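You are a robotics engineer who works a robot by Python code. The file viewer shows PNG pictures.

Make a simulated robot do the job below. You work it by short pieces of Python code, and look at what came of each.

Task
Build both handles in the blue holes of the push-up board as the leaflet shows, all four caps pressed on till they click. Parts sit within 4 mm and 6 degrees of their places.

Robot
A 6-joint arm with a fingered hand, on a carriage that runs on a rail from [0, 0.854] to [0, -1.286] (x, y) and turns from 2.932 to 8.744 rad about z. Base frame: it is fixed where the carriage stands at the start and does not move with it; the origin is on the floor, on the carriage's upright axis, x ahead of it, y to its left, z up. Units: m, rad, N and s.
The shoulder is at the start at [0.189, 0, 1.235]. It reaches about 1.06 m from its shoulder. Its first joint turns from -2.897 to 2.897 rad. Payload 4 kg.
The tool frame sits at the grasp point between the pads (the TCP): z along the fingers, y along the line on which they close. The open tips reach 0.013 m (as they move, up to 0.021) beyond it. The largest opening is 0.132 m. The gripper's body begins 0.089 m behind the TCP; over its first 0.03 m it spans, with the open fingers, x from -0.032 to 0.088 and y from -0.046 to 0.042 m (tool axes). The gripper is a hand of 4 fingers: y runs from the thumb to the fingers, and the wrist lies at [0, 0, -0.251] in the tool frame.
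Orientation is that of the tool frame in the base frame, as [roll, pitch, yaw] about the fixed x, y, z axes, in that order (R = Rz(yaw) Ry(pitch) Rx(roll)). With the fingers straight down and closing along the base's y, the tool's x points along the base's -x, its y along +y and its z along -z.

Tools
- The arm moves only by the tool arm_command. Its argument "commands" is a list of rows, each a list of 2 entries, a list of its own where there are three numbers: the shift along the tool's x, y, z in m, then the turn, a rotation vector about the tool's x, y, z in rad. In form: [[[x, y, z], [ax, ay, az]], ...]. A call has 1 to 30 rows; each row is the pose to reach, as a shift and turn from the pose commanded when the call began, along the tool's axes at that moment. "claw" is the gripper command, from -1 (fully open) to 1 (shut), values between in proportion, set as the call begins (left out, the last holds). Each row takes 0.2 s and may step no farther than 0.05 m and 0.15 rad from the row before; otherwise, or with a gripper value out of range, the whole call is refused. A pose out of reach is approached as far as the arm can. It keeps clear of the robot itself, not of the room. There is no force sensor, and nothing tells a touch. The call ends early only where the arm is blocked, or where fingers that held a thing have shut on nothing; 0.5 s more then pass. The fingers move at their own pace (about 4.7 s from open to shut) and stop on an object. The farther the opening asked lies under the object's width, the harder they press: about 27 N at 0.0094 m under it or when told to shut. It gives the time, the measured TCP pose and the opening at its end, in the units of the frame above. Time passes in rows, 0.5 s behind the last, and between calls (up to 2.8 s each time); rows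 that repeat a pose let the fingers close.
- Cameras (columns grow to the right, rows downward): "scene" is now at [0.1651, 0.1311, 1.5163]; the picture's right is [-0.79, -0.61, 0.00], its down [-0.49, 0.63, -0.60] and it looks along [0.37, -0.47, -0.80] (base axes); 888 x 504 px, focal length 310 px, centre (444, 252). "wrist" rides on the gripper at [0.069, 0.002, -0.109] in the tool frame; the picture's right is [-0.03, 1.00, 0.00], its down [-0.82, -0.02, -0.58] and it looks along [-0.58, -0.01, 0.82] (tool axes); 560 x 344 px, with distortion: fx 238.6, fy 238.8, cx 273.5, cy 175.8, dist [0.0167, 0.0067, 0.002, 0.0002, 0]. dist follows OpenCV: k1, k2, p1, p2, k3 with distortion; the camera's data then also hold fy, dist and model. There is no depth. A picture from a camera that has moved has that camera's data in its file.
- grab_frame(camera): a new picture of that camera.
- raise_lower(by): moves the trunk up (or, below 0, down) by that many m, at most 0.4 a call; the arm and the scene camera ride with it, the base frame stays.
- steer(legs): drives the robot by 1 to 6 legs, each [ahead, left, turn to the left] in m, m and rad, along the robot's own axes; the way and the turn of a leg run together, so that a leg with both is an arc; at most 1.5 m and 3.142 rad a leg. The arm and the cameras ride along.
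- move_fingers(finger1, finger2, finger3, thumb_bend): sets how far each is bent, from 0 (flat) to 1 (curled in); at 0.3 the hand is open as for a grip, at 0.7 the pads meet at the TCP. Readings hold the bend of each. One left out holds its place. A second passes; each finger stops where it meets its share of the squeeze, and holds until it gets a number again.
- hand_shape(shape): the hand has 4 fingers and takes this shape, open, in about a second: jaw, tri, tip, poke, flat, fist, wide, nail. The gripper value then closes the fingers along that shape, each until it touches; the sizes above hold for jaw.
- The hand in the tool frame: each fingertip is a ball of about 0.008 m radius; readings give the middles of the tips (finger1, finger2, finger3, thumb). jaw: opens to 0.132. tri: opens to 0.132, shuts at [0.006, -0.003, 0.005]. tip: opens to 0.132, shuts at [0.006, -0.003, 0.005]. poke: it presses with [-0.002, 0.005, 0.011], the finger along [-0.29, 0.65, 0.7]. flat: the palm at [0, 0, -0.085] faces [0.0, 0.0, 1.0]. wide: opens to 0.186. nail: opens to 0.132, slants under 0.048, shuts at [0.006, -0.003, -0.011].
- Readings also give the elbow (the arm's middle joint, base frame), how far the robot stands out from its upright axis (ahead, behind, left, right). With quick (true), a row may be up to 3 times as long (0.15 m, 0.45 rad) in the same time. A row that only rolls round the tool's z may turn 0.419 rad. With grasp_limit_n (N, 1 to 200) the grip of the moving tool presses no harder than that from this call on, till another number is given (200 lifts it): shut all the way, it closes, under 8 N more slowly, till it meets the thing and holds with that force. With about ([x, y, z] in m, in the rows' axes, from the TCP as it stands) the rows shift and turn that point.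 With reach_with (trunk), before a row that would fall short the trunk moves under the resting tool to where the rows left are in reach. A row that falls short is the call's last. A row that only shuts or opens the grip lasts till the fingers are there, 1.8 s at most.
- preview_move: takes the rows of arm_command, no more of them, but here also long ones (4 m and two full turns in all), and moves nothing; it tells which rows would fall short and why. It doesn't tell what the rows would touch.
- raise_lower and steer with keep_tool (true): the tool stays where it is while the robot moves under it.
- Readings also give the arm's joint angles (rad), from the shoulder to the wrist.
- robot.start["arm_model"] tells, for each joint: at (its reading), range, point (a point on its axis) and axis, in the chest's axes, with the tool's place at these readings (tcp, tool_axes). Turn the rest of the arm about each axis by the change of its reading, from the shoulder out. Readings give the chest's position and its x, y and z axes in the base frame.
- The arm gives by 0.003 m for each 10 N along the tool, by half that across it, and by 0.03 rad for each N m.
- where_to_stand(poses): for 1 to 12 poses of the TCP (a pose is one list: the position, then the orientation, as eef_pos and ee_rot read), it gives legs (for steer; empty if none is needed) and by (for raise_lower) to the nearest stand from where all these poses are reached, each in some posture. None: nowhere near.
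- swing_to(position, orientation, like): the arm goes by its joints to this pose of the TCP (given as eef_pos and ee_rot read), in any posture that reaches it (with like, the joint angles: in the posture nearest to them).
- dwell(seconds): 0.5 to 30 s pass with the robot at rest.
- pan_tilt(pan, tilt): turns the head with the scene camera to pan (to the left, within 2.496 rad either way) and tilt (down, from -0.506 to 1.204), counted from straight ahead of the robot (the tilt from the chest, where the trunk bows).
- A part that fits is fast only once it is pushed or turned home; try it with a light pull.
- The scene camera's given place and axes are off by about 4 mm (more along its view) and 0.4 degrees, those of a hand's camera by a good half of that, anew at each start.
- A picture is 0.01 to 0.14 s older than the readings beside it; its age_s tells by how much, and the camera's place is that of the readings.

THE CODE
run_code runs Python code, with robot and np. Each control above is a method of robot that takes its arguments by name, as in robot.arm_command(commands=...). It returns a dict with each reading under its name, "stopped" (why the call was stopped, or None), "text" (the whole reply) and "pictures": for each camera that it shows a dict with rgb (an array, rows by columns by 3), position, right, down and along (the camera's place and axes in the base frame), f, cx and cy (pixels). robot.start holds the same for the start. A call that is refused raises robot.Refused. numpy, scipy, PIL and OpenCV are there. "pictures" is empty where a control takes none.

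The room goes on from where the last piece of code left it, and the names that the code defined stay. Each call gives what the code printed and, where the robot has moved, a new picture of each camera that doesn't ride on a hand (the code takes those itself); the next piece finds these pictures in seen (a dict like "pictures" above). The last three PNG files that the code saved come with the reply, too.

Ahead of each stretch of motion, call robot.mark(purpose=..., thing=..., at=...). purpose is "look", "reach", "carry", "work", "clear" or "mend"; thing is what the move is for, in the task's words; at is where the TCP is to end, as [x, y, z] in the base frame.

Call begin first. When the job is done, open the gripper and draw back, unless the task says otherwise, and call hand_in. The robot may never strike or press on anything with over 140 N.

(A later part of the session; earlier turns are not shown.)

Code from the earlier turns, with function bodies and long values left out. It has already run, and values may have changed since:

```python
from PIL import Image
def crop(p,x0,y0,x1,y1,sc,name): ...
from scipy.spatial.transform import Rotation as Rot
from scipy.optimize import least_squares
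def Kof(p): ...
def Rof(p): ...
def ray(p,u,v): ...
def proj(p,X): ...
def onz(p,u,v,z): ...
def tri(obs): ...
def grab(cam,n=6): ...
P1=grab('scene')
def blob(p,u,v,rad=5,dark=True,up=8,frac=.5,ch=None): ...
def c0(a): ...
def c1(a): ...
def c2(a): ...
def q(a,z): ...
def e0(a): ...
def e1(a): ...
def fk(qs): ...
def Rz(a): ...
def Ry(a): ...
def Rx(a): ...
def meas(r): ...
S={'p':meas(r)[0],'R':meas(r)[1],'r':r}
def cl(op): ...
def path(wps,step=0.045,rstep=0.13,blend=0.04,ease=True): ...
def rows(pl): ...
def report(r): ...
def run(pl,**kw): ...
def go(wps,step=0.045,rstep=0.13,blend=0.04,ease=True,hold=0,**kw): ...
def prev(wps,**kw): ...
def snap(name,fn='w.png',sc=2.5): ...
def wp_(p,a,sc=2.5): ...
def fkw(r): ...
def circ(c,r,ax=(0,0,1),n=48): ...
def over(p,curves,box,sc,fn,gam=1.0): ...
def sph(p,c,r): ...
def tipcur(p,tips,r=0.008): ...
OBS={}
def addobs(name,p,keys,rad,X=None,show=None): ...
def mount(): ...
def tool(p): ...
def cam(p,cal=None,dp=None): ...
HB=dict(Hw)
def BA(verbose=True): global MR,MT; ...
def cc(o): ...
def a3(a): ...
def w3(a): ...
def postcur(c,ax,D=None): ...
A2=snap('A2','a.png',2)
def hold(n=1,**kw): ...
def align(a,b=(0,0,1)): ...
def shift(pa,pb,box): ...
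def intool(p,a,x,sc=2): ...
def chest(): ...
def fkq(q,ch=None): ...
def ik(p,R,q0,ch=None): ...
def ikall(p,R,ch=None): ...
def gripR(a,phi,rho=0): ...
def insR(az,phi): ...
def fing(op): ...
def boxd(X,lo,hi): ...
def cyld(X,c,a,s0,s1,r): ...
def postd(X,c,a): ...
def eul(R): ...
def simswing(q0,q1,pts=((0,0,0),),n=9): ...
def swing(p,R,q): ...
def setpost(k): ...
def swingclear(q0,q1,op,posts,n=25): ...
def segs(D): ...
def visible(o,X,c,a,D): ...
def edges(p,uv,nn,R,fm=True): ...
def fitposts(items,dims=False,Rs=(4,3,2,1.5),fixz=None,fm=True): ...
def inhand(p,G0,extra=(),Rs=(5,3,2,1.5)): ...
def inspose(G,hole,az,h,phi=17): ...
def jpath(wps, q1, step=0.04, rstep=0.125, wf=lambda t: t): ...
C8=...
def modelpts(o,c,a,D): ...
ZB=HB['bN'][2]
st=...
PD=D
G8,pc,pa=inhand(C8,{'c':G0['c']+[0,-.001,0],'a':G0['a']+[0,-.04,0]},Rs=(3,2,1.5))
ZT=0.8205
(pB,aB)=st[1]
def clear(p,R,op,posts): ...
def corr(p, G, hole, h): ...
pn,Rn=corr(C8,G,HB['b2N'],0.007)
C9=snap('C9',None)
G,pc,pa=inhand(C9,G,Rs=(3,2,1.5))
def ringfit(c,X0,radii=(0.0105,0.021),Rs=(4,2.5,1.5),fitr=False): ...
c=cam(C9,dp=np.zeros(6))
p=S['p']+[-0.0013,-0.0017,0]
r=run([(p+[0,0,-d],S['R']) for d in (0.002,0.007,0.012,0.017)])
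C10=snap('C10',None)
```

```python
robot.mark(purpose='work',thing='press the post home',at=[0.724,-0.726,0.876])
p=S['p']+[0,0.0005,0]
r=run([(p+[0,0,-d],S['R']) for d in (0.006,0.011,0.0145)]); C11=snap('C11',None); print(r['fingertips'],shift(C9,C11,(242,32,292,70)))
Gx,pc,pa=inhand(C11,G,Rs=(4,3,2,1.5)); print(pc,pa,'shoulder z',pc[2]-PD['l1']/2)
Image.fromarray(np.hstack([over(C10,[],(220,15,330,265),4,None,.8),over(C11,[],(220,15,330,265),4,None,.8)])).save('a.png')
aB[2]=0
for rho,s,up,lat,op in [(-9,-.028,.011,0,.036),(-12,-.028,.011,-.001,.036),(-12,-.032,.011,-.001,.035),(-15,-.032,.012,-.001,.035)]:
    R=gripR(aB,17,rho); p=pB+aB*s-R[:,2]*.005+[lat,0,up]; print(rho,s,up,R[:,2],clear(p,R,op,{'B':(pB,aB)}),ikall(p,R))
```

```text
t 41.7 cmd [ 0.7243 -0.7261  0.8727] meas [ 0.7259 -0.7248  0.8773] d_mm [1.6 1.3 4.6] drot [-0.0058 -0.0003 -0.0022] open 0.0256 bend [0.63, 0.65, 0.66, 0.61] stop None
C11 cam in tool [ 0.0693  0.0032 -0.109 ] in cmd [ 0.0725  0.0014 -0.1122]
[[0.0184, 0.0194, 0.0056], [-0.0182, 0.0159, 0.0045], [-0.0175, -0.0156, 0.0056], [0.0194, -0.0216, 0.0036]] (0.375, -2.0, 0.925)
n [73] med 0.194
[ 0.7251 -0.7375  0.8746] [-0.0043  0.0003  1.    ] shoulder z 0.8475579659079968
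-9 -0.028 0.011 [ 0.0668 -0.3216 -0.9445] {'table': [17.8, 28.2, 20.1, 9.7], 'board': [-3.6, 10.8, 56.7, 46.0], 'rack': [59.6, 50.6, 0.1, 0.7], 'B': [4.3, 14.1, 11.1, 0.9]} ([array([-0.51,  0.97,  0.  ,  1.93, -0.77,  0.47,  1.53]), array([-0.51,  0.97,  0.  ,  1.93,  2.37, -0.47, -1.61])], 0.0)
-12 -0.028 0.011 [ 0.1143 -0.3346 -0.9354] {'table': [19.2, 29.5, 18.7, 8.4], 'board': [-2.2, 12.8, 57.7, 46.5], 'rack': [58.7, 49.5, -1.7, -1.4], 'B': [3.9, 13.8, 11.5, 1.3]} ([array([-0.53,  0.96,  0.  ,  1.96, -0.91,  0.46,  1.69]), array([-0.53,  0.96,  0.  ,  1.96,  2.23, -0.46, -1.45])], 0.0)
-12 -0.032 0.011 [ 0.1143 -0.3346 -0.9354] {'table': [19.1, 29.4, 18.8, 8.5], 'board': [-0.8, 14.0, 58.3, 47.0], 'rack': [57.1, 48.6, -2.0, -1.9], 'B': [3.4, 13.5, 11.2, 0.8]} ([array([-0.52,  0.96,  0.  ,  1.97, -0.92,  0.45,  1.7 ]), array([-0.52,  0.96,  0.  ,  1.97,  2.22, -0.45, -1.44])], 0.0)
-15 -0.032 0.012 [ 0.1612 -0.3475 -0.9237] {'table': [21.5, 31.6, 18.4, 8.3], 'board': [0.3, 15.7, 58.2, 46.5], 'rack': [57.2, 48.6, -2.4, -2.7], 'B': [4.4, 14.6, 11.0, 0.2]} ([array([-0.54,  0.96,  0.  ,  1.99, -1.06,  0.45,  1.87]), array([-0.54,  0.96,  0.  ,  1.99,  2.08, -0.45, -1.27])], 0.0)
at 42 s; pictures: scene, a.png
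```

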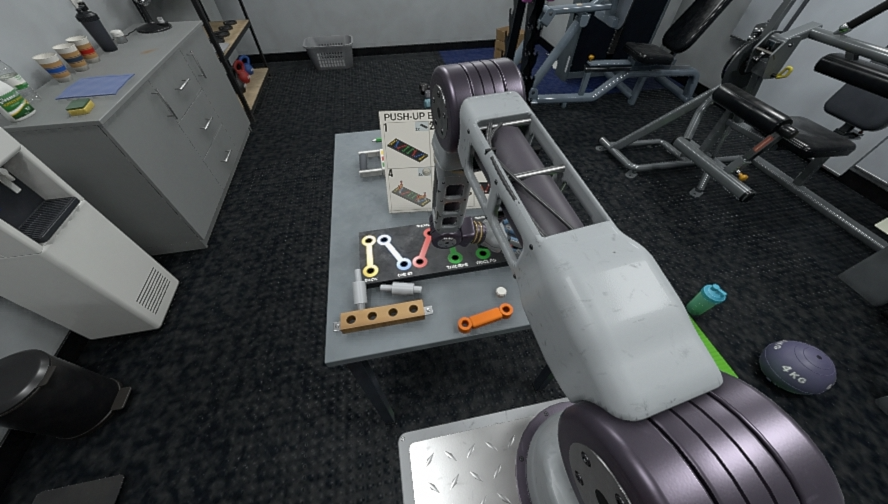

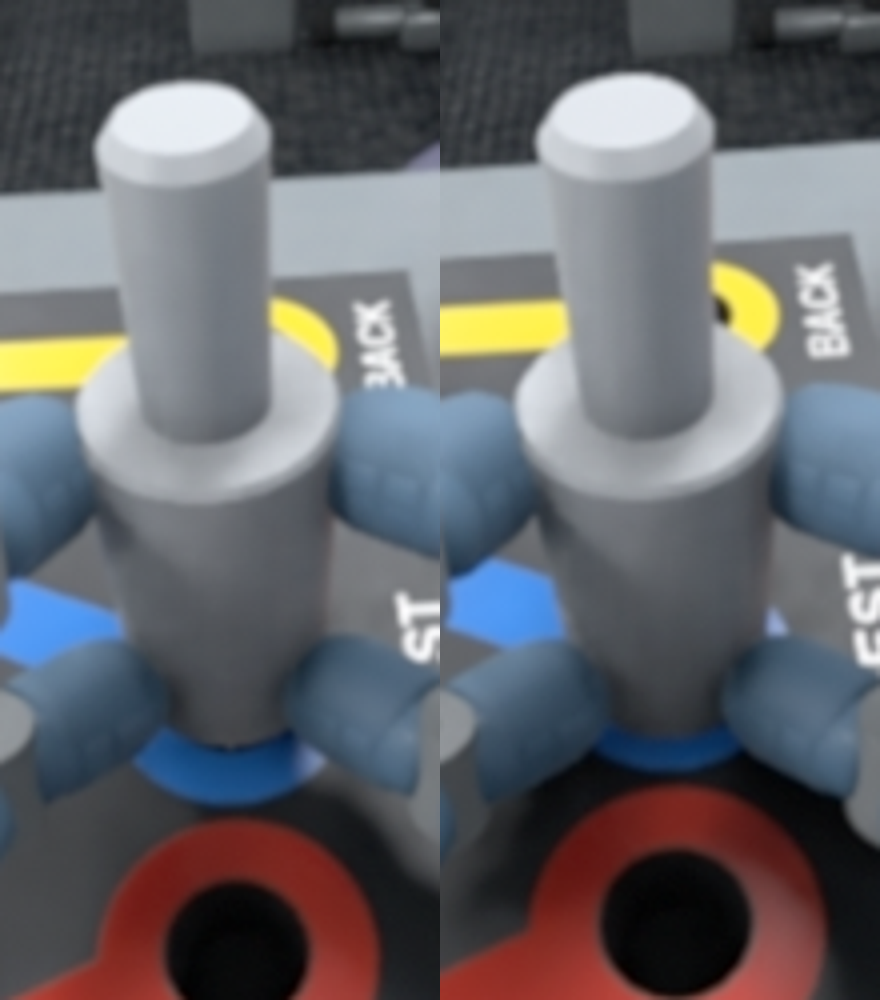

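```python
for hw in (0.006,0.007,0.008):
    print(hw,'f1 DIP',intool(A2,(742,252),.018+hw),'f2 DIP',intool(A2,(713,391),-.018+hw),'th DIP',intool(A2,(377,270),.018+hw),'f3',intool(A2,(390,398),-.018+hw),'f1 PIP',intool(A2,(884,337),.019+hw))
print('DIP disc',intool(A2,(703,254),.025),intool(A2,(786,258),.025),'PIP disc',intool(A2,(820,335),.026),intool(A2,(956,352),.026))
over(cam(A2),tipcur(cam(A2),[[sx*.018,sy*.0258,.005] for sx in (1,-1) for sy in (1,-1)]),(150,100,410,230),5.5,'b.png',.7)
robot.mark(purpose='clear',thing='post',at=[0.722,-0.68,0.91])
p=np.array([0.725,-0.7255,0.8765]); R=S['R']
r=run([(p,R)]*3+[(p+d,R) for d in ([0,.006,.003],[0,.022,.013],[-.002,.045,.035])],claw=cl(0.038))
C12=snap('C12',None); c=cam(C12)
st2,_=fitposts([(setpost('b2N')[0],[0,0,1],[c])]); print(st2)
over(c,postcur(*setpost('b2N'))+postcur(*setpost('b2F')),(0,0,560,344),2.5,'a.png');
```

```text
0.006 f1 DIP [ 0.024   0.0428 -0.0043] f2 DIP [-0.012   0.0415 -0.0086] th DIP [ 0.024  -0.0364 -0.0089] f3 [-0.012  -0.0415 -0.0088] f1 PIP [ 0.025   0.0527 -0.0399]
0.007 f1 DIP [ 0.025   0.0419 -0.0065] f2 DIP [-0.011   0.041  -0.0098] th DIP [ 0.025  -0.0356 -0.0111] f3 [-0.011 -0.041 -0.01 ] f1 PIP [ 0.026   0.0515 -0.0414]
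0.008 f1 DIP [ 0.026   0.0409 -0.0088] f2 DIP [-0.01    0.0405 -0.0109] th DIP [ 0.026  -0.0347 -0.0132] f3 [-0.01   -0.0404 -0.0112] f1 PIP [ 0.027   0.0503 -0.0429]
DIP disc [ 0.025   0.0334 -0.007 ] [ 0.025   0.0497 -0.0101] PIP disc [ 0.026   0.0424 -0.0405] [ 0.026   0.0592 -0.0456]
t 43.3 cmd [ 0.723  -0.6805  0.9115] meas [ 0.7225 -0.6808  0.9105] d_mm [-0.5 -0.3 -1. ] drot [ 0.0034  0.0019 -0.0006] open 0.04 bend [0.59, 0.59, 0.59, 0.58] stop None
C12 cam in tool [ 0.0715  0.0019 -0.1097] in cmd [ 0.0711  0.0022 -0.1088]
n [84] med 0.205
[(array([ 0.7251, -0.7369,  0.875 ]), array([-0.0006, -0.0025,  1.    ]))]
at 43 s; pictures: scene, b.png, a.png
```

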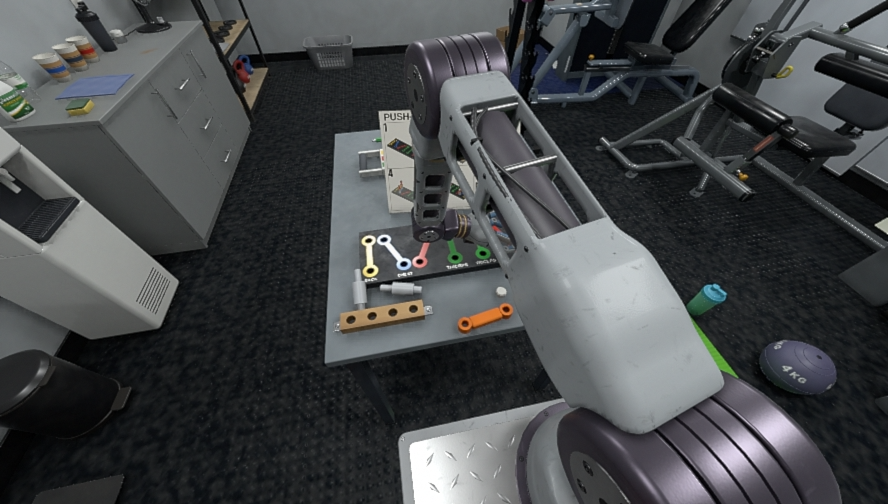

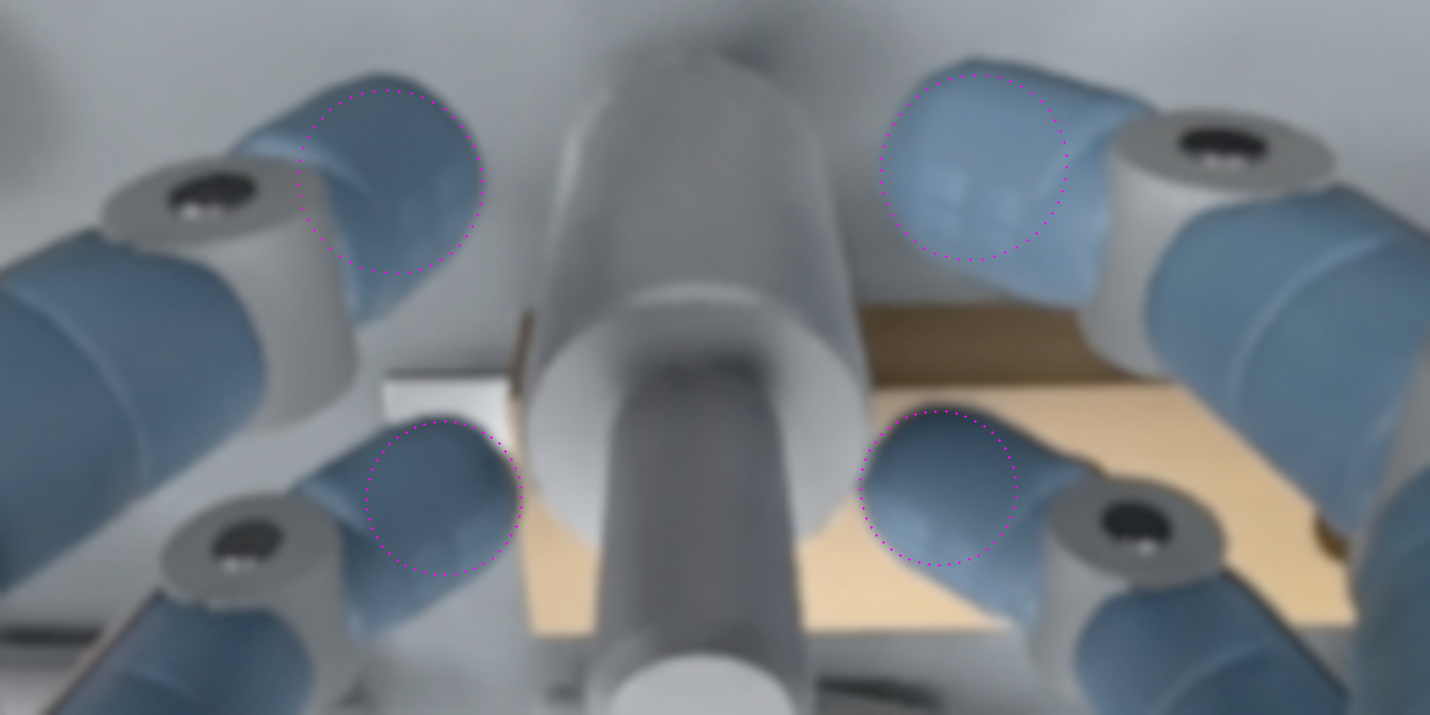

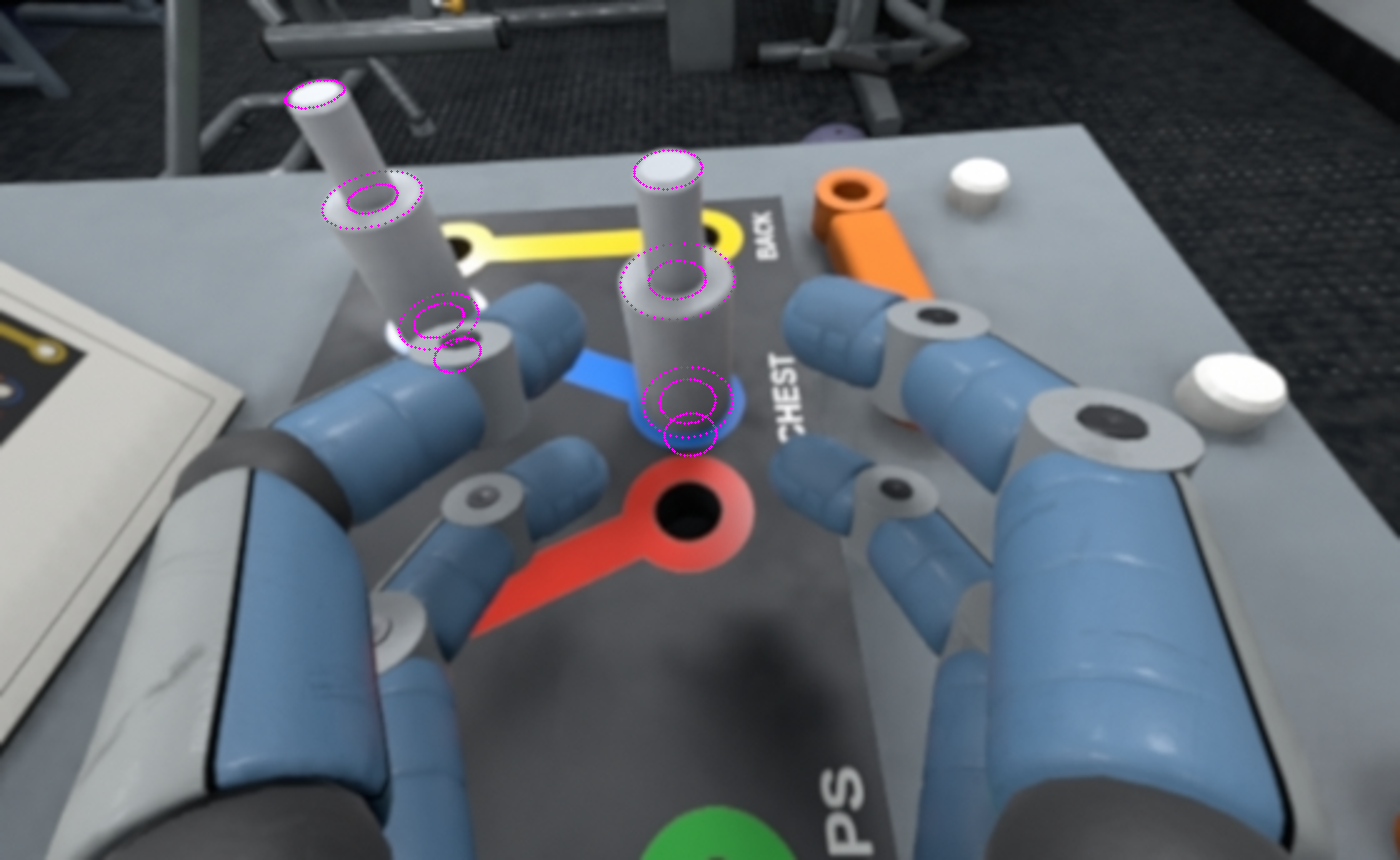

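```python
def fing(op):
    yt=op/2+0.008; out=[]
    ch=np.array([[yt,0.005,.008],[yt+0.0142+0.2*(0.0258-yt),-0.010,.0083],[0.052+0.5*(yt-0.0258),-0.042,.009],[0.036,-0.09,.011]])
    for i,(sx,sy) in enumerate([(1,1),(-1,1),(-1,-1),(1,-1)]):
        for a,b in zip(ch[:-1],ch[1:]):
            for t in np.linspace(0,1,8,endpoint=False):
                y,z,rr=a+(b-a)*t; out.append([sx*.018,sy*y,z,rr,i])
    return np.array(out)
ZB=0.8458; ZT=0.8208; pB[2]=0.8366
RB=gripR(aB,17,0); gB=pB+aB*(-0.039-0.0172)-RB[:,2]*.005+[0,0,0.0053+0.0045]
print(gB,clear(gB,RB,0.024,{'B':(pB,aB)}))
preB=gB-RB[:,2]*0.05; qB,e=ik(preB,RB,[-.45,.9,0,2,-.5,.55,1.2]); print(qB,e)
pl=jpath([[0.715,-0.61,0.965],preB-RB[:,2]*0.06+[0,-.05,0],preB],qB,rstep=.14)
print(np.array([np.r_[p,R[:,2],(p+R@[.088,0,-.109])] for p,R in pl])[::2])
t=robot.preview_move(commands=rows(pl))['text'] if len(pl)<=30 else 'long'; print(t)
```

```text
[ 0.6374 -0.4171  0.8512] {'table': [12.3, 22.9, 22.9, 12.3], 'board': [0.5, 14.4, 58.1, 48.7], 'rack': [45.8, 48.2, 15.2, 0.6], 'B': [2.5, 22.0, 22.0, 2.5]}
[-0.442   0.8739  0.      1.9053 -0.4072  0.5972  1.0702] 2.9612890502308225e-15
q range [-0.4506  0.8488  0.      1.6831 -1.2971  0.5972 -1.7968] [-0.2067  1.2039  0.      1.9055 -0.4072  1.2862  1.0702] rows 27
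[[ 0.7226 -0.6772  0.9139  0.0045 -0.9363 -0.351   0.7147 -0.606   1.0342]
 [ 0.7198 -0.6607  0.9236 -0.011  -0.9103 -0.4138  0.6933 -0.5958  1.0449]
 [ 0.7149 -0.6392  0.9326 -0.0223 -0.8751 -0.4834  0.6689 -0.5784  1.0502]
 [ 0.7083 -0.615   0.9395 -0.0287 -0.8336 -0.5516  0.6457 -0.5548  1.0494]
 [ 0.7005 -0.5887  0.9443 -0.0316 -0.7863 -0.6171  0.6253 -0.5253  1.0439]
 [ 0.6919 -0.5611  0.9468 -0.0327 -0.7336 -0.6787  0.6092 -0.4909  1.0355]
 [ 0.6827 -0.5333  0.947  -0.0334 -0.6766 -0.7356  0.5986 -0.4534  1.0256]
 [ 0.6736 -0.506   0.9451 -0.0351 -0.6163 -0.7867  0.5941 -0.4146  1.0156]
 [ 0.6648 -0.4802  0.941  -0.0387 -0.5542 -0.8315  0.5961 -0.3773  1.0067]
 [ 0.657  -0.4568  0.9349 -0.0444 -0.4916 -0.8697  0.6044 -0.344   0.9991]
 [ 0.6504 -0.4366  0.9269 -0.0524 -0.4301 -0.9013  0.6183 -0.3172  0.9927]
 [ 0.6454 -0.4202  0.9173 -0.0618 -0.3706 -0.9267  0.6368 -0.299   0.987 ]
 [ 0.6422 -0.4081  0.9062 -0.0717 -0.3142 -0.9467  0.6583 -0.2909  0.9813]
 [ 0.6412 -0.403   0.899  -0.0775 -0.2819 -0.9563  0.672  -0.2911  0.9775]]
would fall short: row 25, 26, 27 (row 25: joint 6 at its end (1 is at the shoulder); short by 0.002 m and 1.379 rad; another posture of the arm reaches the last pose; with reach_with the robot looks for a place from which the rows are in reach)
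fingertips at the last pose, as now bent (base frame): [[0.671, -0.395, 0.889], [0.661, -0.428, 0.899], [0.61, -0.414, 0.899], [0.62, -0.38, 0.889]]
at 43 s; pictures: scene
```

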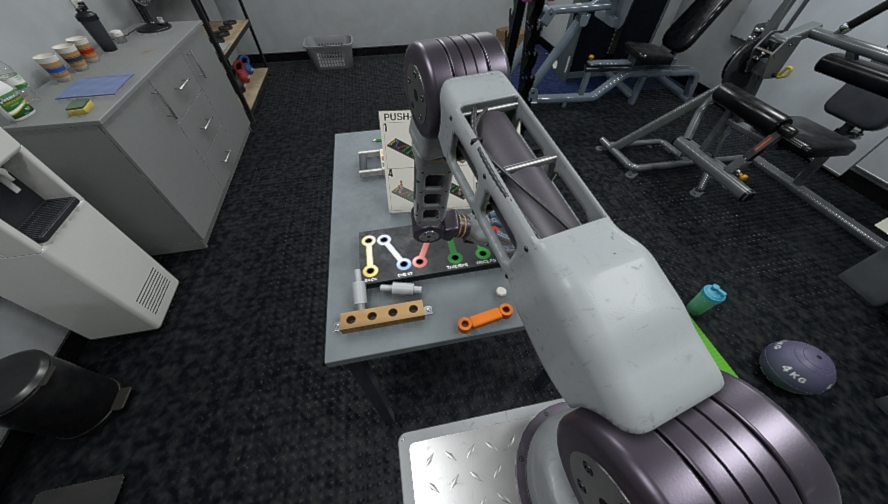

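```python
def rows(pl):
    out=[]; last=np.zeros(3)
    for p,R in pl:
        v=Rot.from_matrix(S['R'].T@R).as_rotvec(); n=np.linalg.norm(v)
        if n>1 and np.linalg.norm(v*(1-2*np.pi/n)-last)<np.linalg.norm(v-last): v=v*(1-2*np.pi/n)
        last=v; out.append([(S['R'].T@(p-S['p'])).tolist(),v.tolist()])
    return out
print(robot.preview_move(commands=rows(pl))['text'])
simswing(S['r']['joint angles'],qB,n=9); print(swingclear(S['r']['joint angles'],qB,0.04,{'A':setpost('b2F'),'C':setpost('b2N'),'B':(pB,aB)}))
```

```text
every row is in reach
fingertips at the last pose, as now bent (base frame): [[0.671, -0.395, 0.889], [0.661, -0.428, 0.899], [0.61, -0.414, 0.899], [0.62, -0.38, 0.889]]
0.0 [array([ 0.721, -0.681,  0.912])] [ 0.01 -0.94 -0.34]
0.12 [array([ 0.706, -0.654,  0.904])] [-0.04 -0.89 -0.44]
0.25 [array([ 0.692, -0.624,  0.898])] [-0.07 -0.84 -0.54]
0.38 [array([ 0.679, -0.591,  0.892])] [-0.1  -0.76 -0.64]
0.5 [array([ 0.668, -0.555,  0.889])] [-0.12 -0.68 -0.72]
0.62 [array([ 0.658, -0.518,  0.887])] [-0.13 -0.59 -0.8 ]
0.75 [array([ 0.65 , -0.48 ,  0.888])] [-0.12 -0.49 -0.86]
0.88 [array([ 0.645, -0.441,  0.892])] [-0.11 -0.39 -0.92]
1.0 [array([ 0.641, -0.403,  0.899])] [-0.08 -0.28 -0.96]
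{'table': 34.4, 'board': 9.4, 'rack': 34.7, 'A': 100.0, 'C': 36.4, 'B': 32.4}
at 43 s; pictures: scene
```

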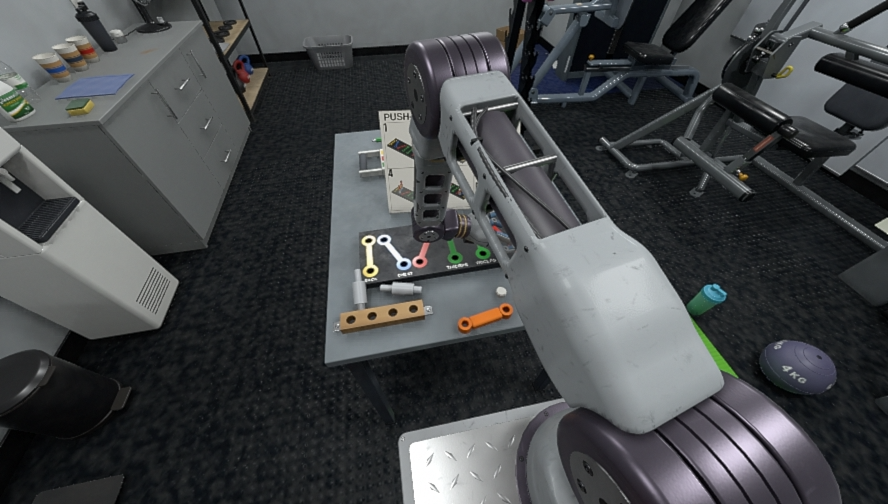

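```python
robot.mark(purpose='reach',thing='post lying between board and rack',at=gB.tolist())
r=run(pl,claw=cl(0.024)); print(r['joint angles'],r['fingertips'])
B1=snap('B1',None); c=cam(B1); P6=grab('scene'); P6['dp']=P1['dp']
st2,_=fitposts([(pB,aB,[c])]); print(st2,pB,aB)
over(c,postcur(pB,aB),(0,0,560,344),2.5,'a.png');
```

```text
t 49.1 cmd [ 0.6412 -0.403   0.899 ] meas [ 0.6421 -0.4033  0.899 ] d_mm [ 0.9 -0.3  0. ] drot [-0.0045 -0.0003 -0.0052] open 0.0237 bend [0.63, 0.63, 0.63, 0.63] stop None
[-0.442, 0.873, 0.0, 1.906, -0.41, 0.6, 1.079] [[0.0184, 0.019, 0.0056], [-0.0182, 0.0202, 0.0043], [-0.0185, -0.0197, 0.0048], [0.0188, -0.0203, 0.0062]]
B1 cam in tool [ 0.0693  0.0019 -0.1104] in cmd [ 0.0697  0.0032 -0.1101]
n [47] med 0.101
[(array([ 0.6528, -0.3626,  0.8386]), array([ 0.2716,  0.9624, -0.0036]))] [ 0.6519 -0.3643  0.8366] [0.2649 0.9643 0.    ]
at 49 s; pictures: scene, a.png
```

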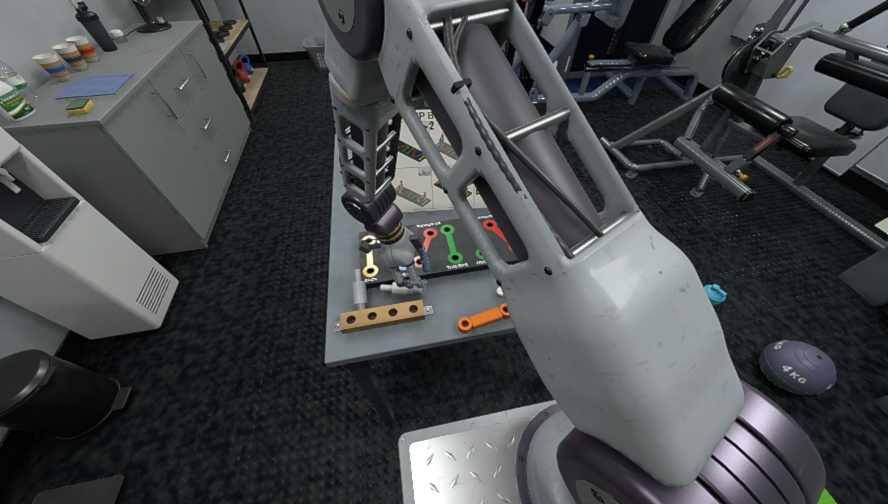

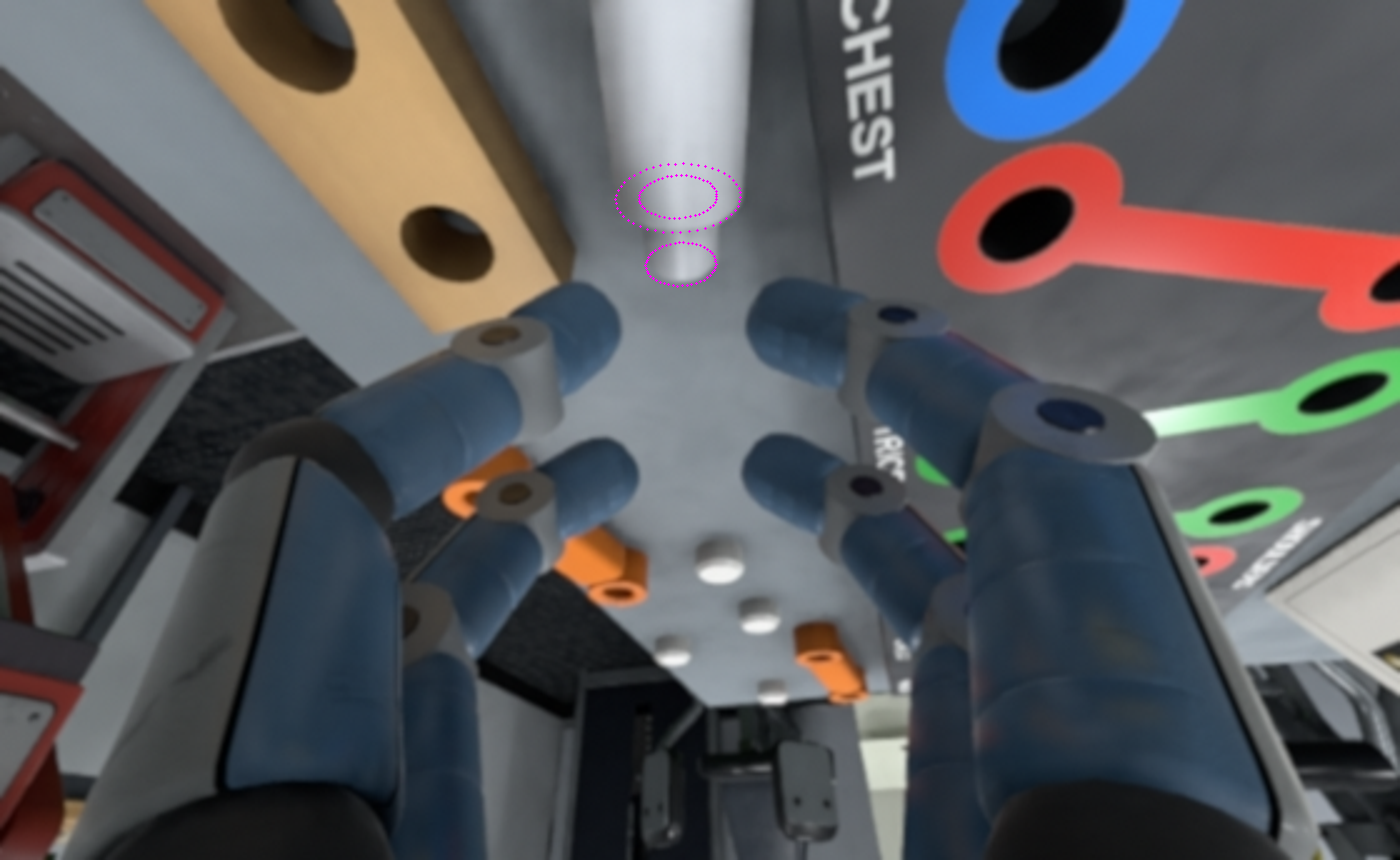

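```python
r=go([(gB+[-0.0005,0.0005,0],RB)],step=0.02)
B2=snap('B2',None)
r=hold(1,claw=1,grasp_limit_n=9); print(r['fingertips'])
B3=snap('B3',None)
Image.fromarray(np.hstack([over(cam(p),postcur(pB,aB),(150,0,400,250),3,None) for p in (B2,B3)])).save('a.png')
```

```text
t 50.5 cmd [ 0.6369 -0.4166  0.8512] meas [ 0.6369 -0.4177  0.852 ] d_mm [ 0.  -1.1  0.8] drot [-0.0026 -0.0009 -0.0042] open 0.0237 bend [0.63, 0.63, 0.63, 0.63] stop None
B2 cam in tool [ 0.0706  0.0016 -0.1093] in cmd [ 0.0695  0.0022 -0.1096]
t 52.4 cmd [ 0.6369 -0.4166  0.8512] meas [ 0.6371 -0.4176  0.8523] d_mm [ 0.2 -1.   1.1] drot [-0.0026 -0.0009 -0.0042] open 0.0094 bend [0.67, 0.71, 0.71, 0.65] stop None
[[0.0183, 0.014, 0.0033], [-0.0178, 0.0045, 0.0057], [-0.0173, -0.0057, 0.0034], [0.0188, -0.0138, 0.0052]]
B3 cam in tool [ 0.0705  0.0015 -0.1094] in cmd [ 0.0695  0.0023 -0.1101]
at 52 s; pictures: scene, a.png
```

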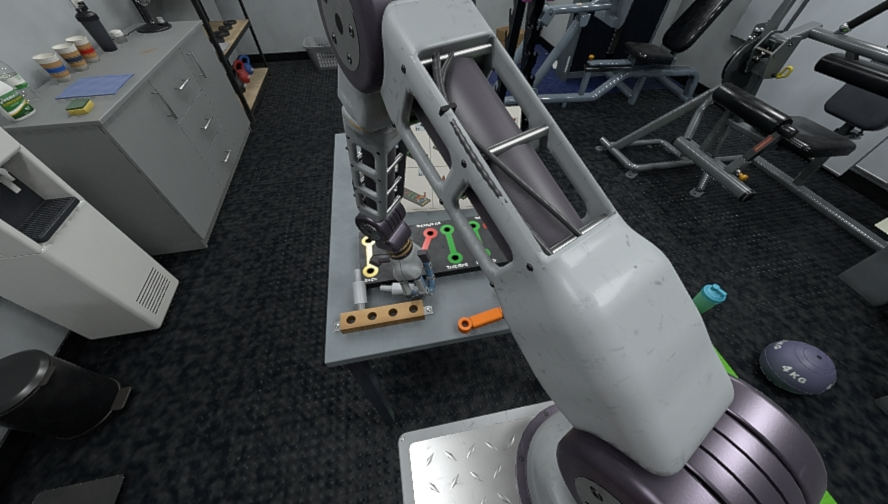

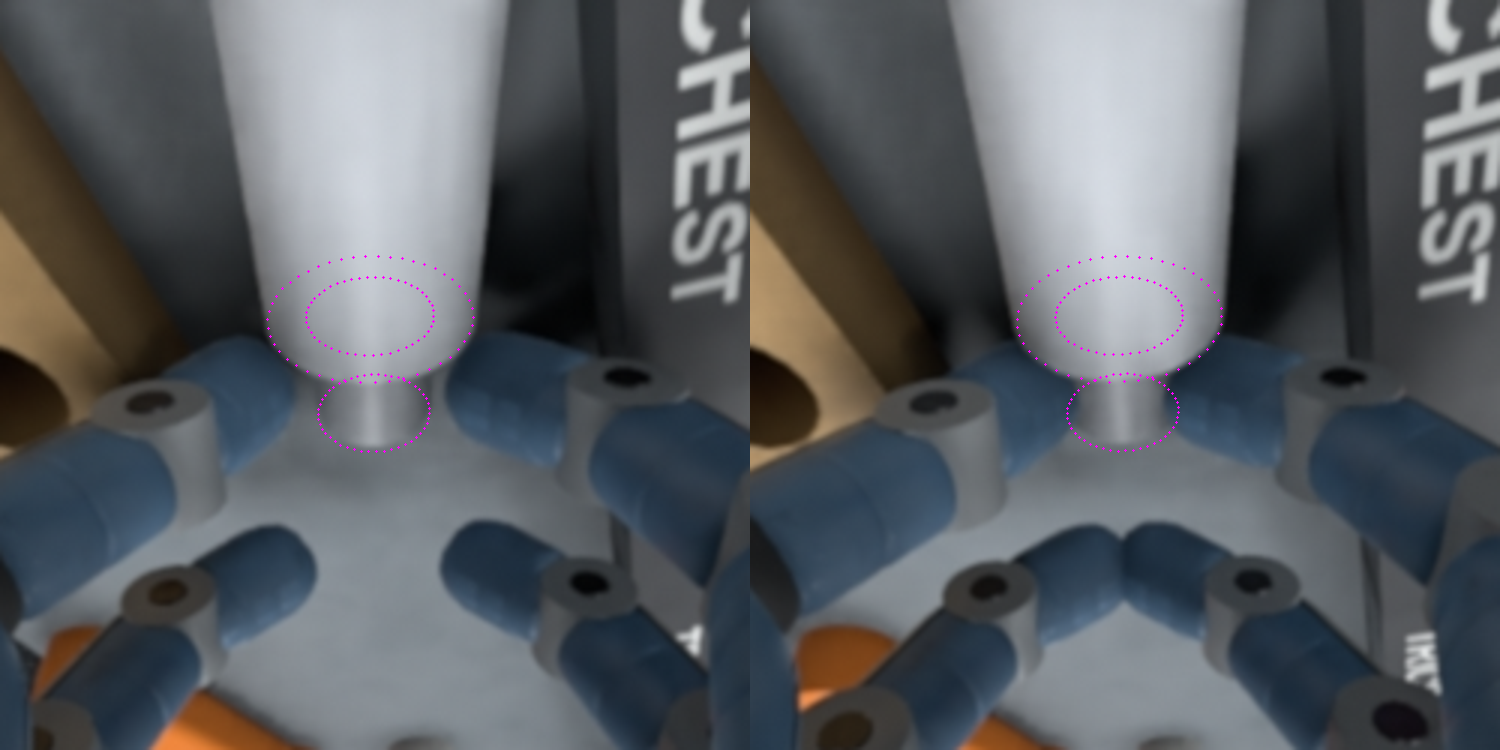

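```python
robot.mark(purpose='work',thing='draw the post out from between board and rack',at=[0.606,-0.532,0.851])
p=S['p'].copy()
r=go([(p+[-0.002,-0.025,0],None),(p+[-0.031,-0.115,0],None)],step=0.02,blend=.02); print(r['fingertips'])
B4=snap('B4',None); c=cam(B4); P7=grab('scene'); P7['dp']=P1['dp']
st2,_=fitposts([(pB+[-0.031,-0.115,0],aB,[c,cam(P7)])],Rs=(6,4,2,1.5)); print(st2)
over(c,postcur(*st2[0]),(0,0,560,344),2.5,'a.png');
```

```text
t 54.4 cmd [ 0.6059 -0.5316  0.8512] meas [ 0.6052 -0.5309  0.8529] d_mm [-0.7  0.7  1.7] drot [-0.0007 -0.0014 -0.0032] open 0.0094 bend [0.67, 0.71, 0.71, 0.65] stop None
[[0.0183, 0.014, 0.0033], [-0.0178, 0.0045, 0.0057], [-0.0173, -0.0057, 0.0034], [0.0188, -0.0138, 0.0052]]
B4 cam in tool [ 0.0688  0.0017 -0.1097] in cmd [ 0.0688  0.0011 -0.1115]
n [29, 118] med 0.354
[(array([ 0.6194, -0.4785,  0.8383]), array([0.2463, 0.9686, 0.0329]))]
at 54 s; pictures: scene, a.png
```

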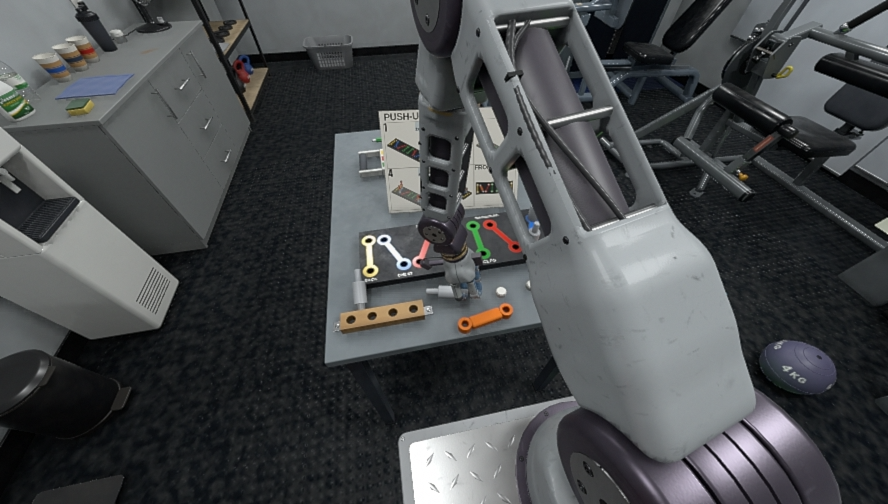

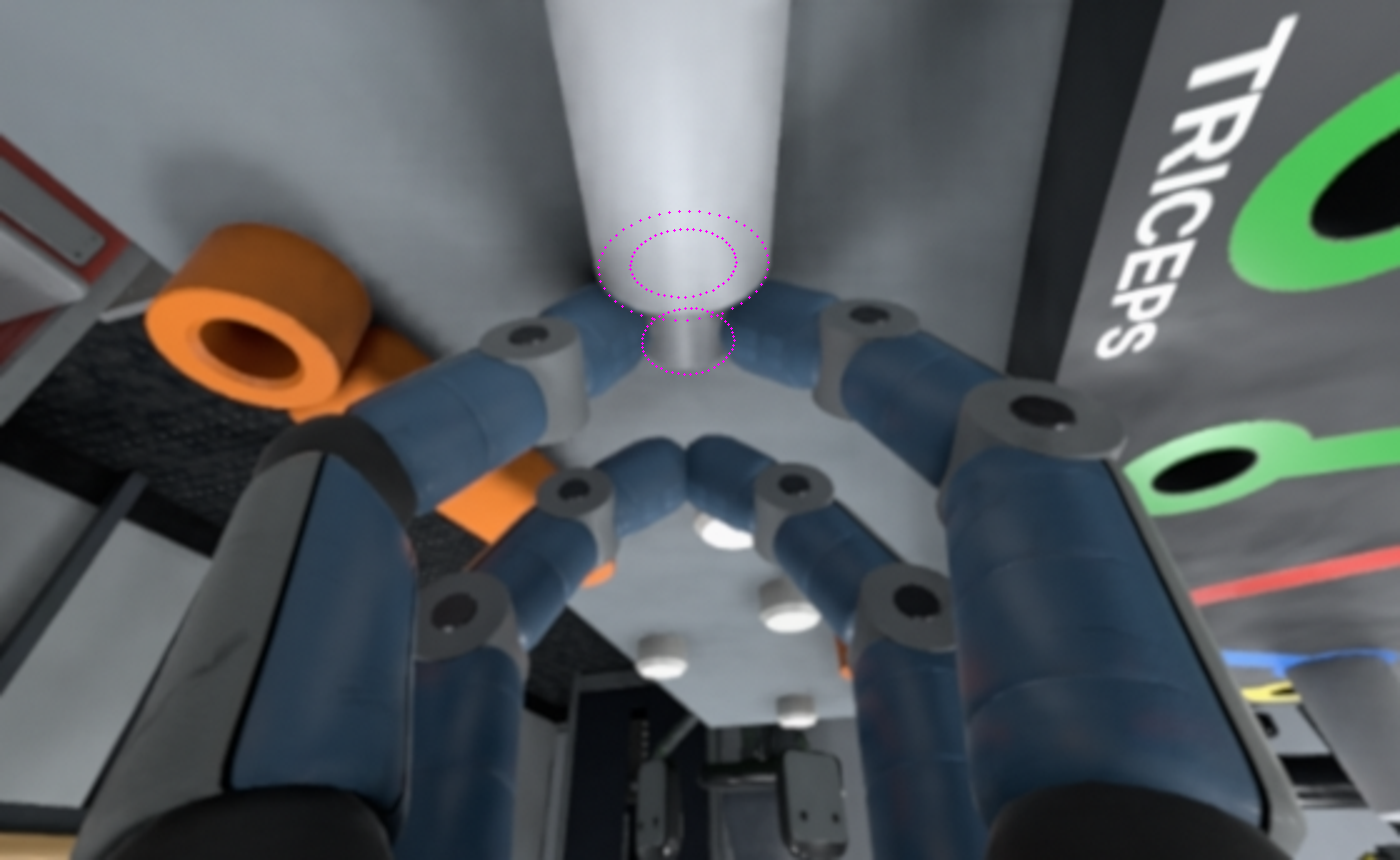

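```python
pB=np.array([0.6196,-0.4787,0.8366]); aB=np.array([0.25,0.968,0]); aB/=np.linalg.norm(aB)
RB=gripR(aB,18,0); gB=pB+aB*0.002-RB[:,2]*.005+[0,0,0.0]
print(clear(gB,RB,0.042,{'B':(pB,aB)}))
robot.mark(purpose='reach',thing='post',at=gB.tolist())
pl=[(S['p'],S['R'])]*5+path([(gB+[0,0,0.007]-aB*.012,RB),(gB,RB)],step=0.02,blend=.01)
r=run(pl,claw=cl(0.042),grasp_limit_n=18); print(r['fingertips'])
B5=snap('B5',None); c=cam(B5)
st2,_=fitposts([(pB,aB,[c])],Rs=(6,4,2,1.5)); print(st2)
over(c,postcur(pB,aB),(0,0,560,344),2.5,'a.png');
```

```text
{'table': [2.2, 13.4, 13.4, 2.2], 'board': [2.7, 15.1, 83.3, 74.7], 'rack': [67.6, 92.6, 61.8, 27.0], 'B': [5.5, 5.5, 5.5, 5.5]}
t 58.1 cmd [ 0.6205 -0.4753  0.8414] meas [ 0.6197 -0.4751  0.8413] d_mm [-0.8  0.2 -0.1] drot [ 0.0017 -0.002   0.0034] open 0.0416 bend [0.57, 0.57, 0.57, 0.57] stop None
[[0.0182, 0.0289, 0.005], [-0.0175, 0.029, 0.0048], [-0.0183, -0.0289, 0.005], [0.0185, -0.0289, 0.005]]
B5 cam in tool [ 0.0682  0.0011 -0.1096] in cmd [ 0.068  -0.0001 -0.1097]
n [113] med 0.145
[(array([ 0.62  , -0.4777,  0.8368]), array([0.2562, 0.9665, 0.0145]))]
at 58 s; pictures: scene, a.png
```

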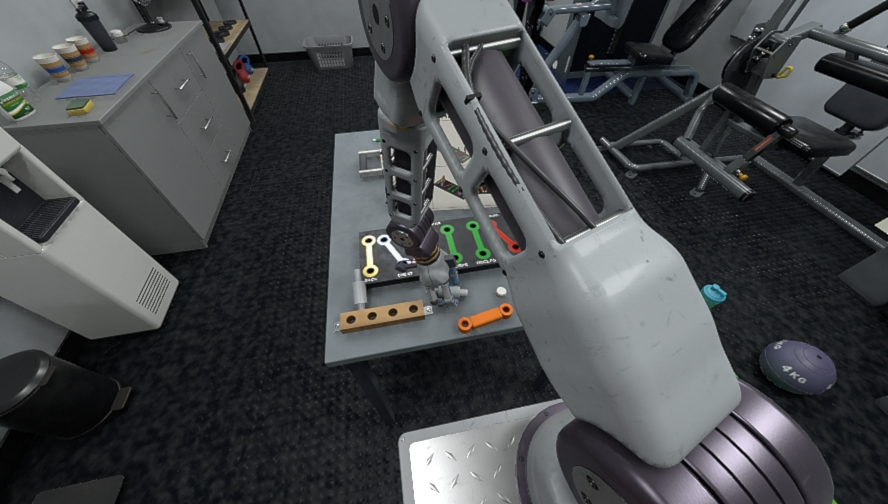

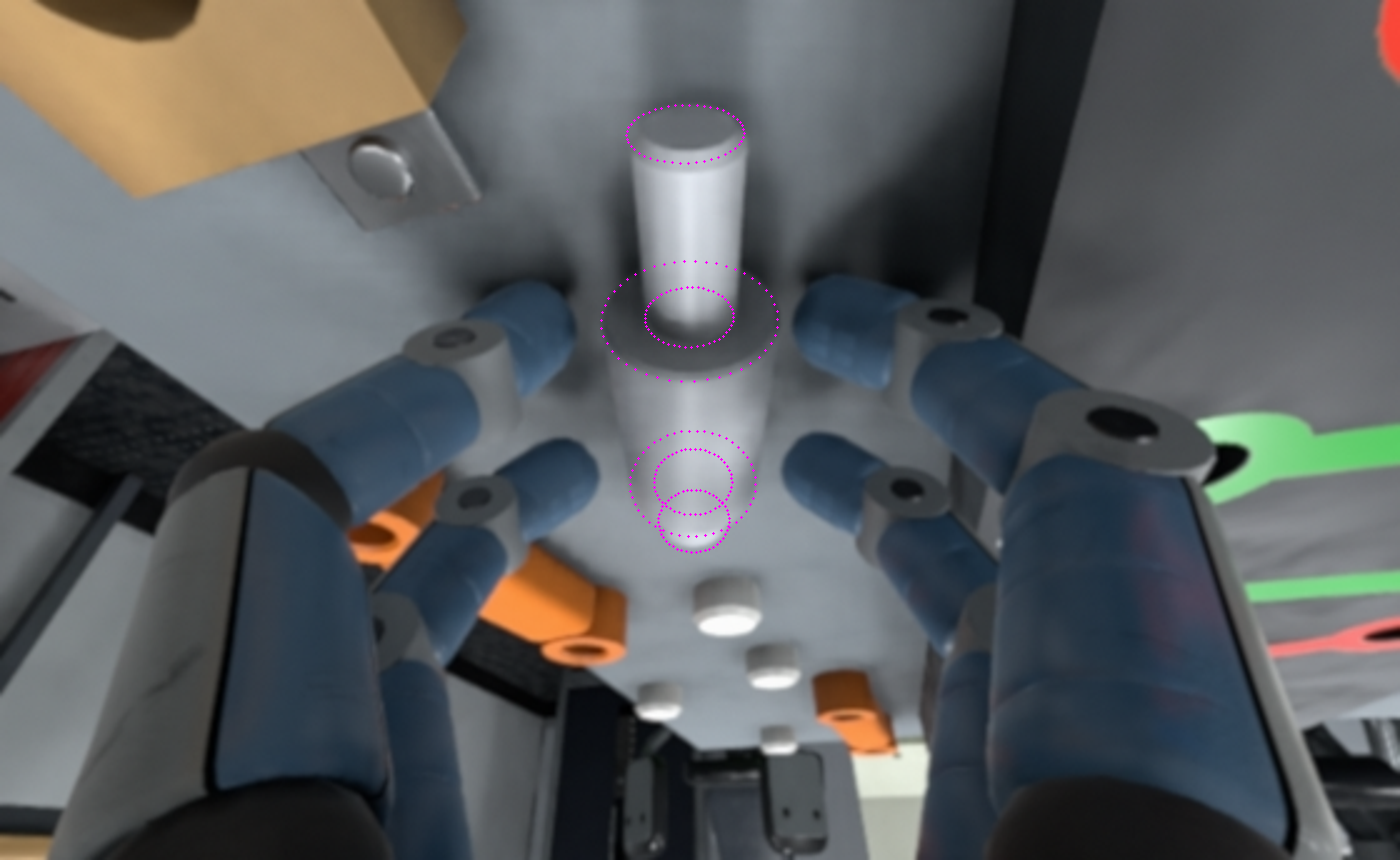

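```python
c=cam(B5); G0={'c':c['R'].T@(st2[0][0]-c['tcp']),'a':c['R'].T@st2[0][1]}
r=hold(1,claw=1,grasp_limit_n=18); print(r['fingertips'],r['joint angles'])
B6=snap('B6',None); G,pc,pa=inhand(B6,G0); print(G0,G)
Image.fromarray(np.hstack([over(B5,[],(180,10,370,260),3,None),over(cam(B6),postcur(pc,pa),(180,10,370,260),3,None)])).save('a.png')
pI,RI=inspose(G,HB['bF'],60,0.025); qI,e=ik(pI,RI,[-.04,1.24,0,1.73,-1.07,-1.14,1.73]); print(pI,qI,e)
pl=jpath([S['p']+[0,0,0.16],pI+[-0.02,-0.03,0.05],pI],qI,wf=lambda t:np.clip((t-.06)/.94,0,1))
print(np.array([p+R@G['b'] for p,R in pl])); print([min(min(v) for v in clear(p,R,.028,{}).values()) for p,R in pl])
print(robot.preview_move(commands=rows(pl))['text'])
```

```text
t 59.6 cmd [ 0.6205 -0.4753  0.8414] meas [ 0.6198 -0.4756  0.8413] d_mm [-0.7 -0.3 -0.1] drot [-0.0002 -0.0015  0.0034] open 0.0261 bend [0.63, 0.63, 0.63, 0.62] stop None
[[0.0177, 0.0208, 0.0037], [-0.0176, 0.0208, 0.0048], [-0.0179, -0.0198, 0.0048], [0.0187, -0.0178, 0.005]] [-0.33, 0.963, 0.0, 2.009, -0.674, 0.428, 1.225]
B6 cam in tool [ 0.0681  0.0011 -0.1097] in cmd [ 0.0677  0.0001 -0.1095]
n [81] med 0.107
{'c': array([-0.0005,  0.001 ,  0.005 ]), 'a': array([ 0.9471,  0.0092, -0.3207])} {'c': array([-0.0002,  0.0006,  0.0037]), 'a': array([ 0.9351,  0.0112, -0.3543]), 'b': array([-0.0444,  0.0001,  0.0204])}
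[ 0.8226 -0.3313  0.9195] [-0.0403  1.1558  0.      1.7905 -1.0814 -1.1102  1.743 ] 5.262608318791176e-16
q range [-0.3316  0.6706  0.      1.7905 -1.0814 -1.1102  1.2152] [-0.0403  1.1558  0.      2.2186 -0.6598  0.4356  1.743 ] rows 15
[[ 0.6092 -0.5218  0.851 ]
 [ 0.6133 -0.5187  0.8732]
 [ 0.6217 -0.5121  0.8909]
 [ 0.6341 -0.5027  0.9045]
 [ 0.6502 -0.4907  0.9142]
 [ 0.6695 -0.4761  0.9204]
 [ 0.6915 -0.4593  0.9231]
 [ 0.7152 -0.4406  0.9225]
 [ 0.7392 -0.4208  0.9187]
 [ 0.7624 -0.4008  0.9124]
 [ 0.7834 -0.3811  0.9041]
 [ 0.8012 -0.3626  0.8944]
 [ 0.815  -0.3458  0.8838]
 [ 0.8224 -0.3339  0.8751]
 [ 0.8248 -0.3286  0.8708]]
[15.1, 31.9, 49.7, 68.4, 82.4, 85.4, 87.1, 88.6, 87.1, 82.8, 76.3, 68.2, 58.9, 50.9, 46.9]
every row is in reach
fingertips at the last pose, as now bent (base frame): [[0.846, -0.333, 0.935], [0.839, -0.343, 0.901], [0.805, -0.323, 0.901], [0.812, -0.312, 0.935]]
at 60 s; pictures: scene, a.png
```

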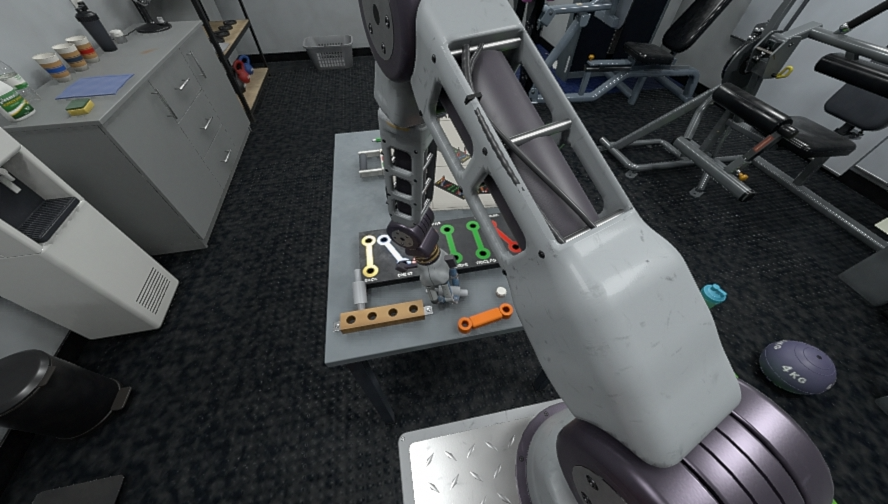

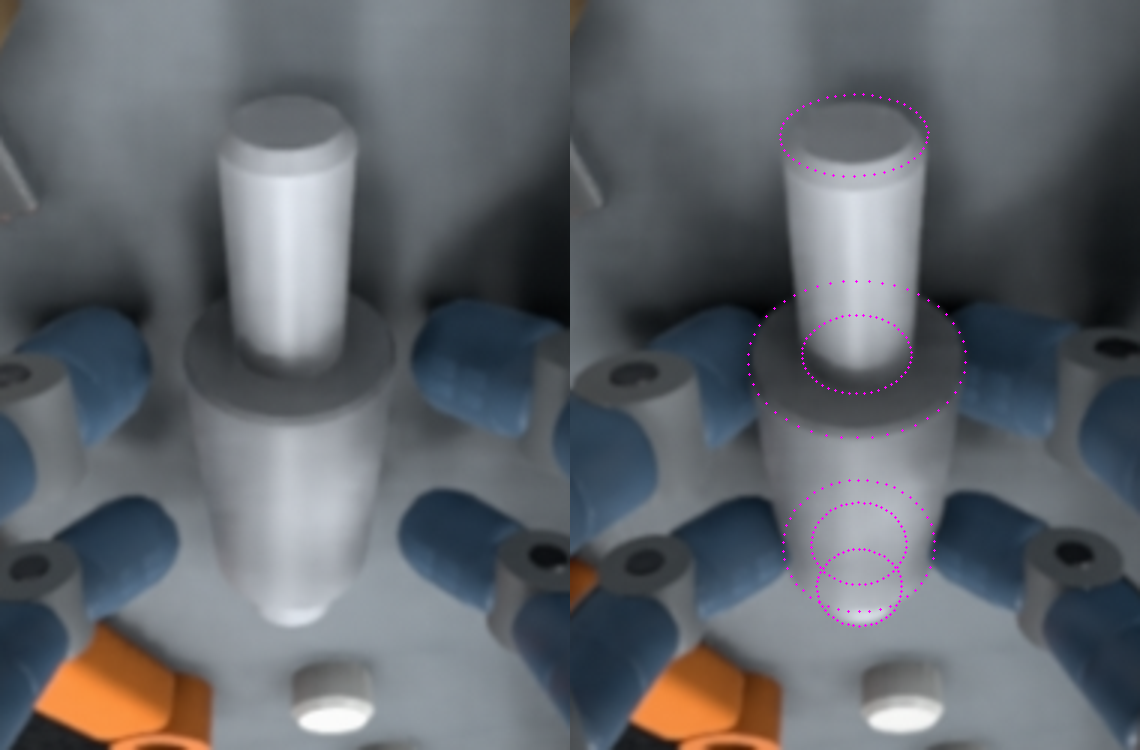

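```python
robot.mark(purpose='carry',thing='post to the far left blue hole',at=[0.823,-0.331,0.875])
r=run(pl); print(r['joint angles'],r['fingertips'])
def checkpin(name,key,G,Rs=(5,3,2,1.5)):
    p=snap(name,None); c=cam(p); Ps=grab('scene'); Ps['dp']=P1['dp']
    G,pc,pa=inhand(p,G,Rs=Rs); h,_,n=ringfit(c,np.r_[HB[key][:2],ZB],(0.0103,0.0204))
    print(G,'\npin',pc-pa*(PD['l1']/2+PD['l0']),pa,'hole',h,n)
    u,v=proj(cam(Ps),pc)[0].astype(int)
    Image.fromarray(np.hstack([over(c,postcur(pc,pa)+[circ(h,.0103)],(220,25,330,275),4,None,.8),over(c,[],(240,150,315,275),8,None,.8),over(cam(Ps),postcur(pc,pa),(u-18,v-31,u+18,v+31),1000.2/62,None)])).save('a.png')
    return G,h,p
G,h,B7=checkpin('B7','bF',G)
```

```text
t 63.0 cmd [ 0.8226 -0.3313  0.9195] meas [ 0.8225 -0.3327  0.9187] d_mm [-0.1 -1.4 -0.8] drot [ 0.0017  0.0019 -0.0006] open 0.0262 bend [0.63, 0.63, 0.63, 0.62] stop None
[-0.038, 1.155, 0.0, 1.794, -1.084, -1.114, 1.742] [[0.0189, 0.0201, 0.0032], [-0.0176, 0.0208, 0.0048], [-0.0179, -0.0198, 0.0048], [0.0187, -0.0178, 0.005]]
B7 cam in tool [ 0.07   0.001 -0.109] in cmd [ 0.0687  0.0019 -0.1099]
n [68] med 0.142
{'c': array([-0.0005,  0.0004,  0.003 ]), 'a': array([ 0.9361,  0.0066, -0.3516]), 'b': array([-0.0447,  0.0001,  0.0196])} 
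pin [ 0.8243 -0.3302  0.8703] [-0.0012  0.0028  1.    ] hole [ 0.8256 -0.3277  0.8458] 69
at 63 s; pictures: scene, a.png
```

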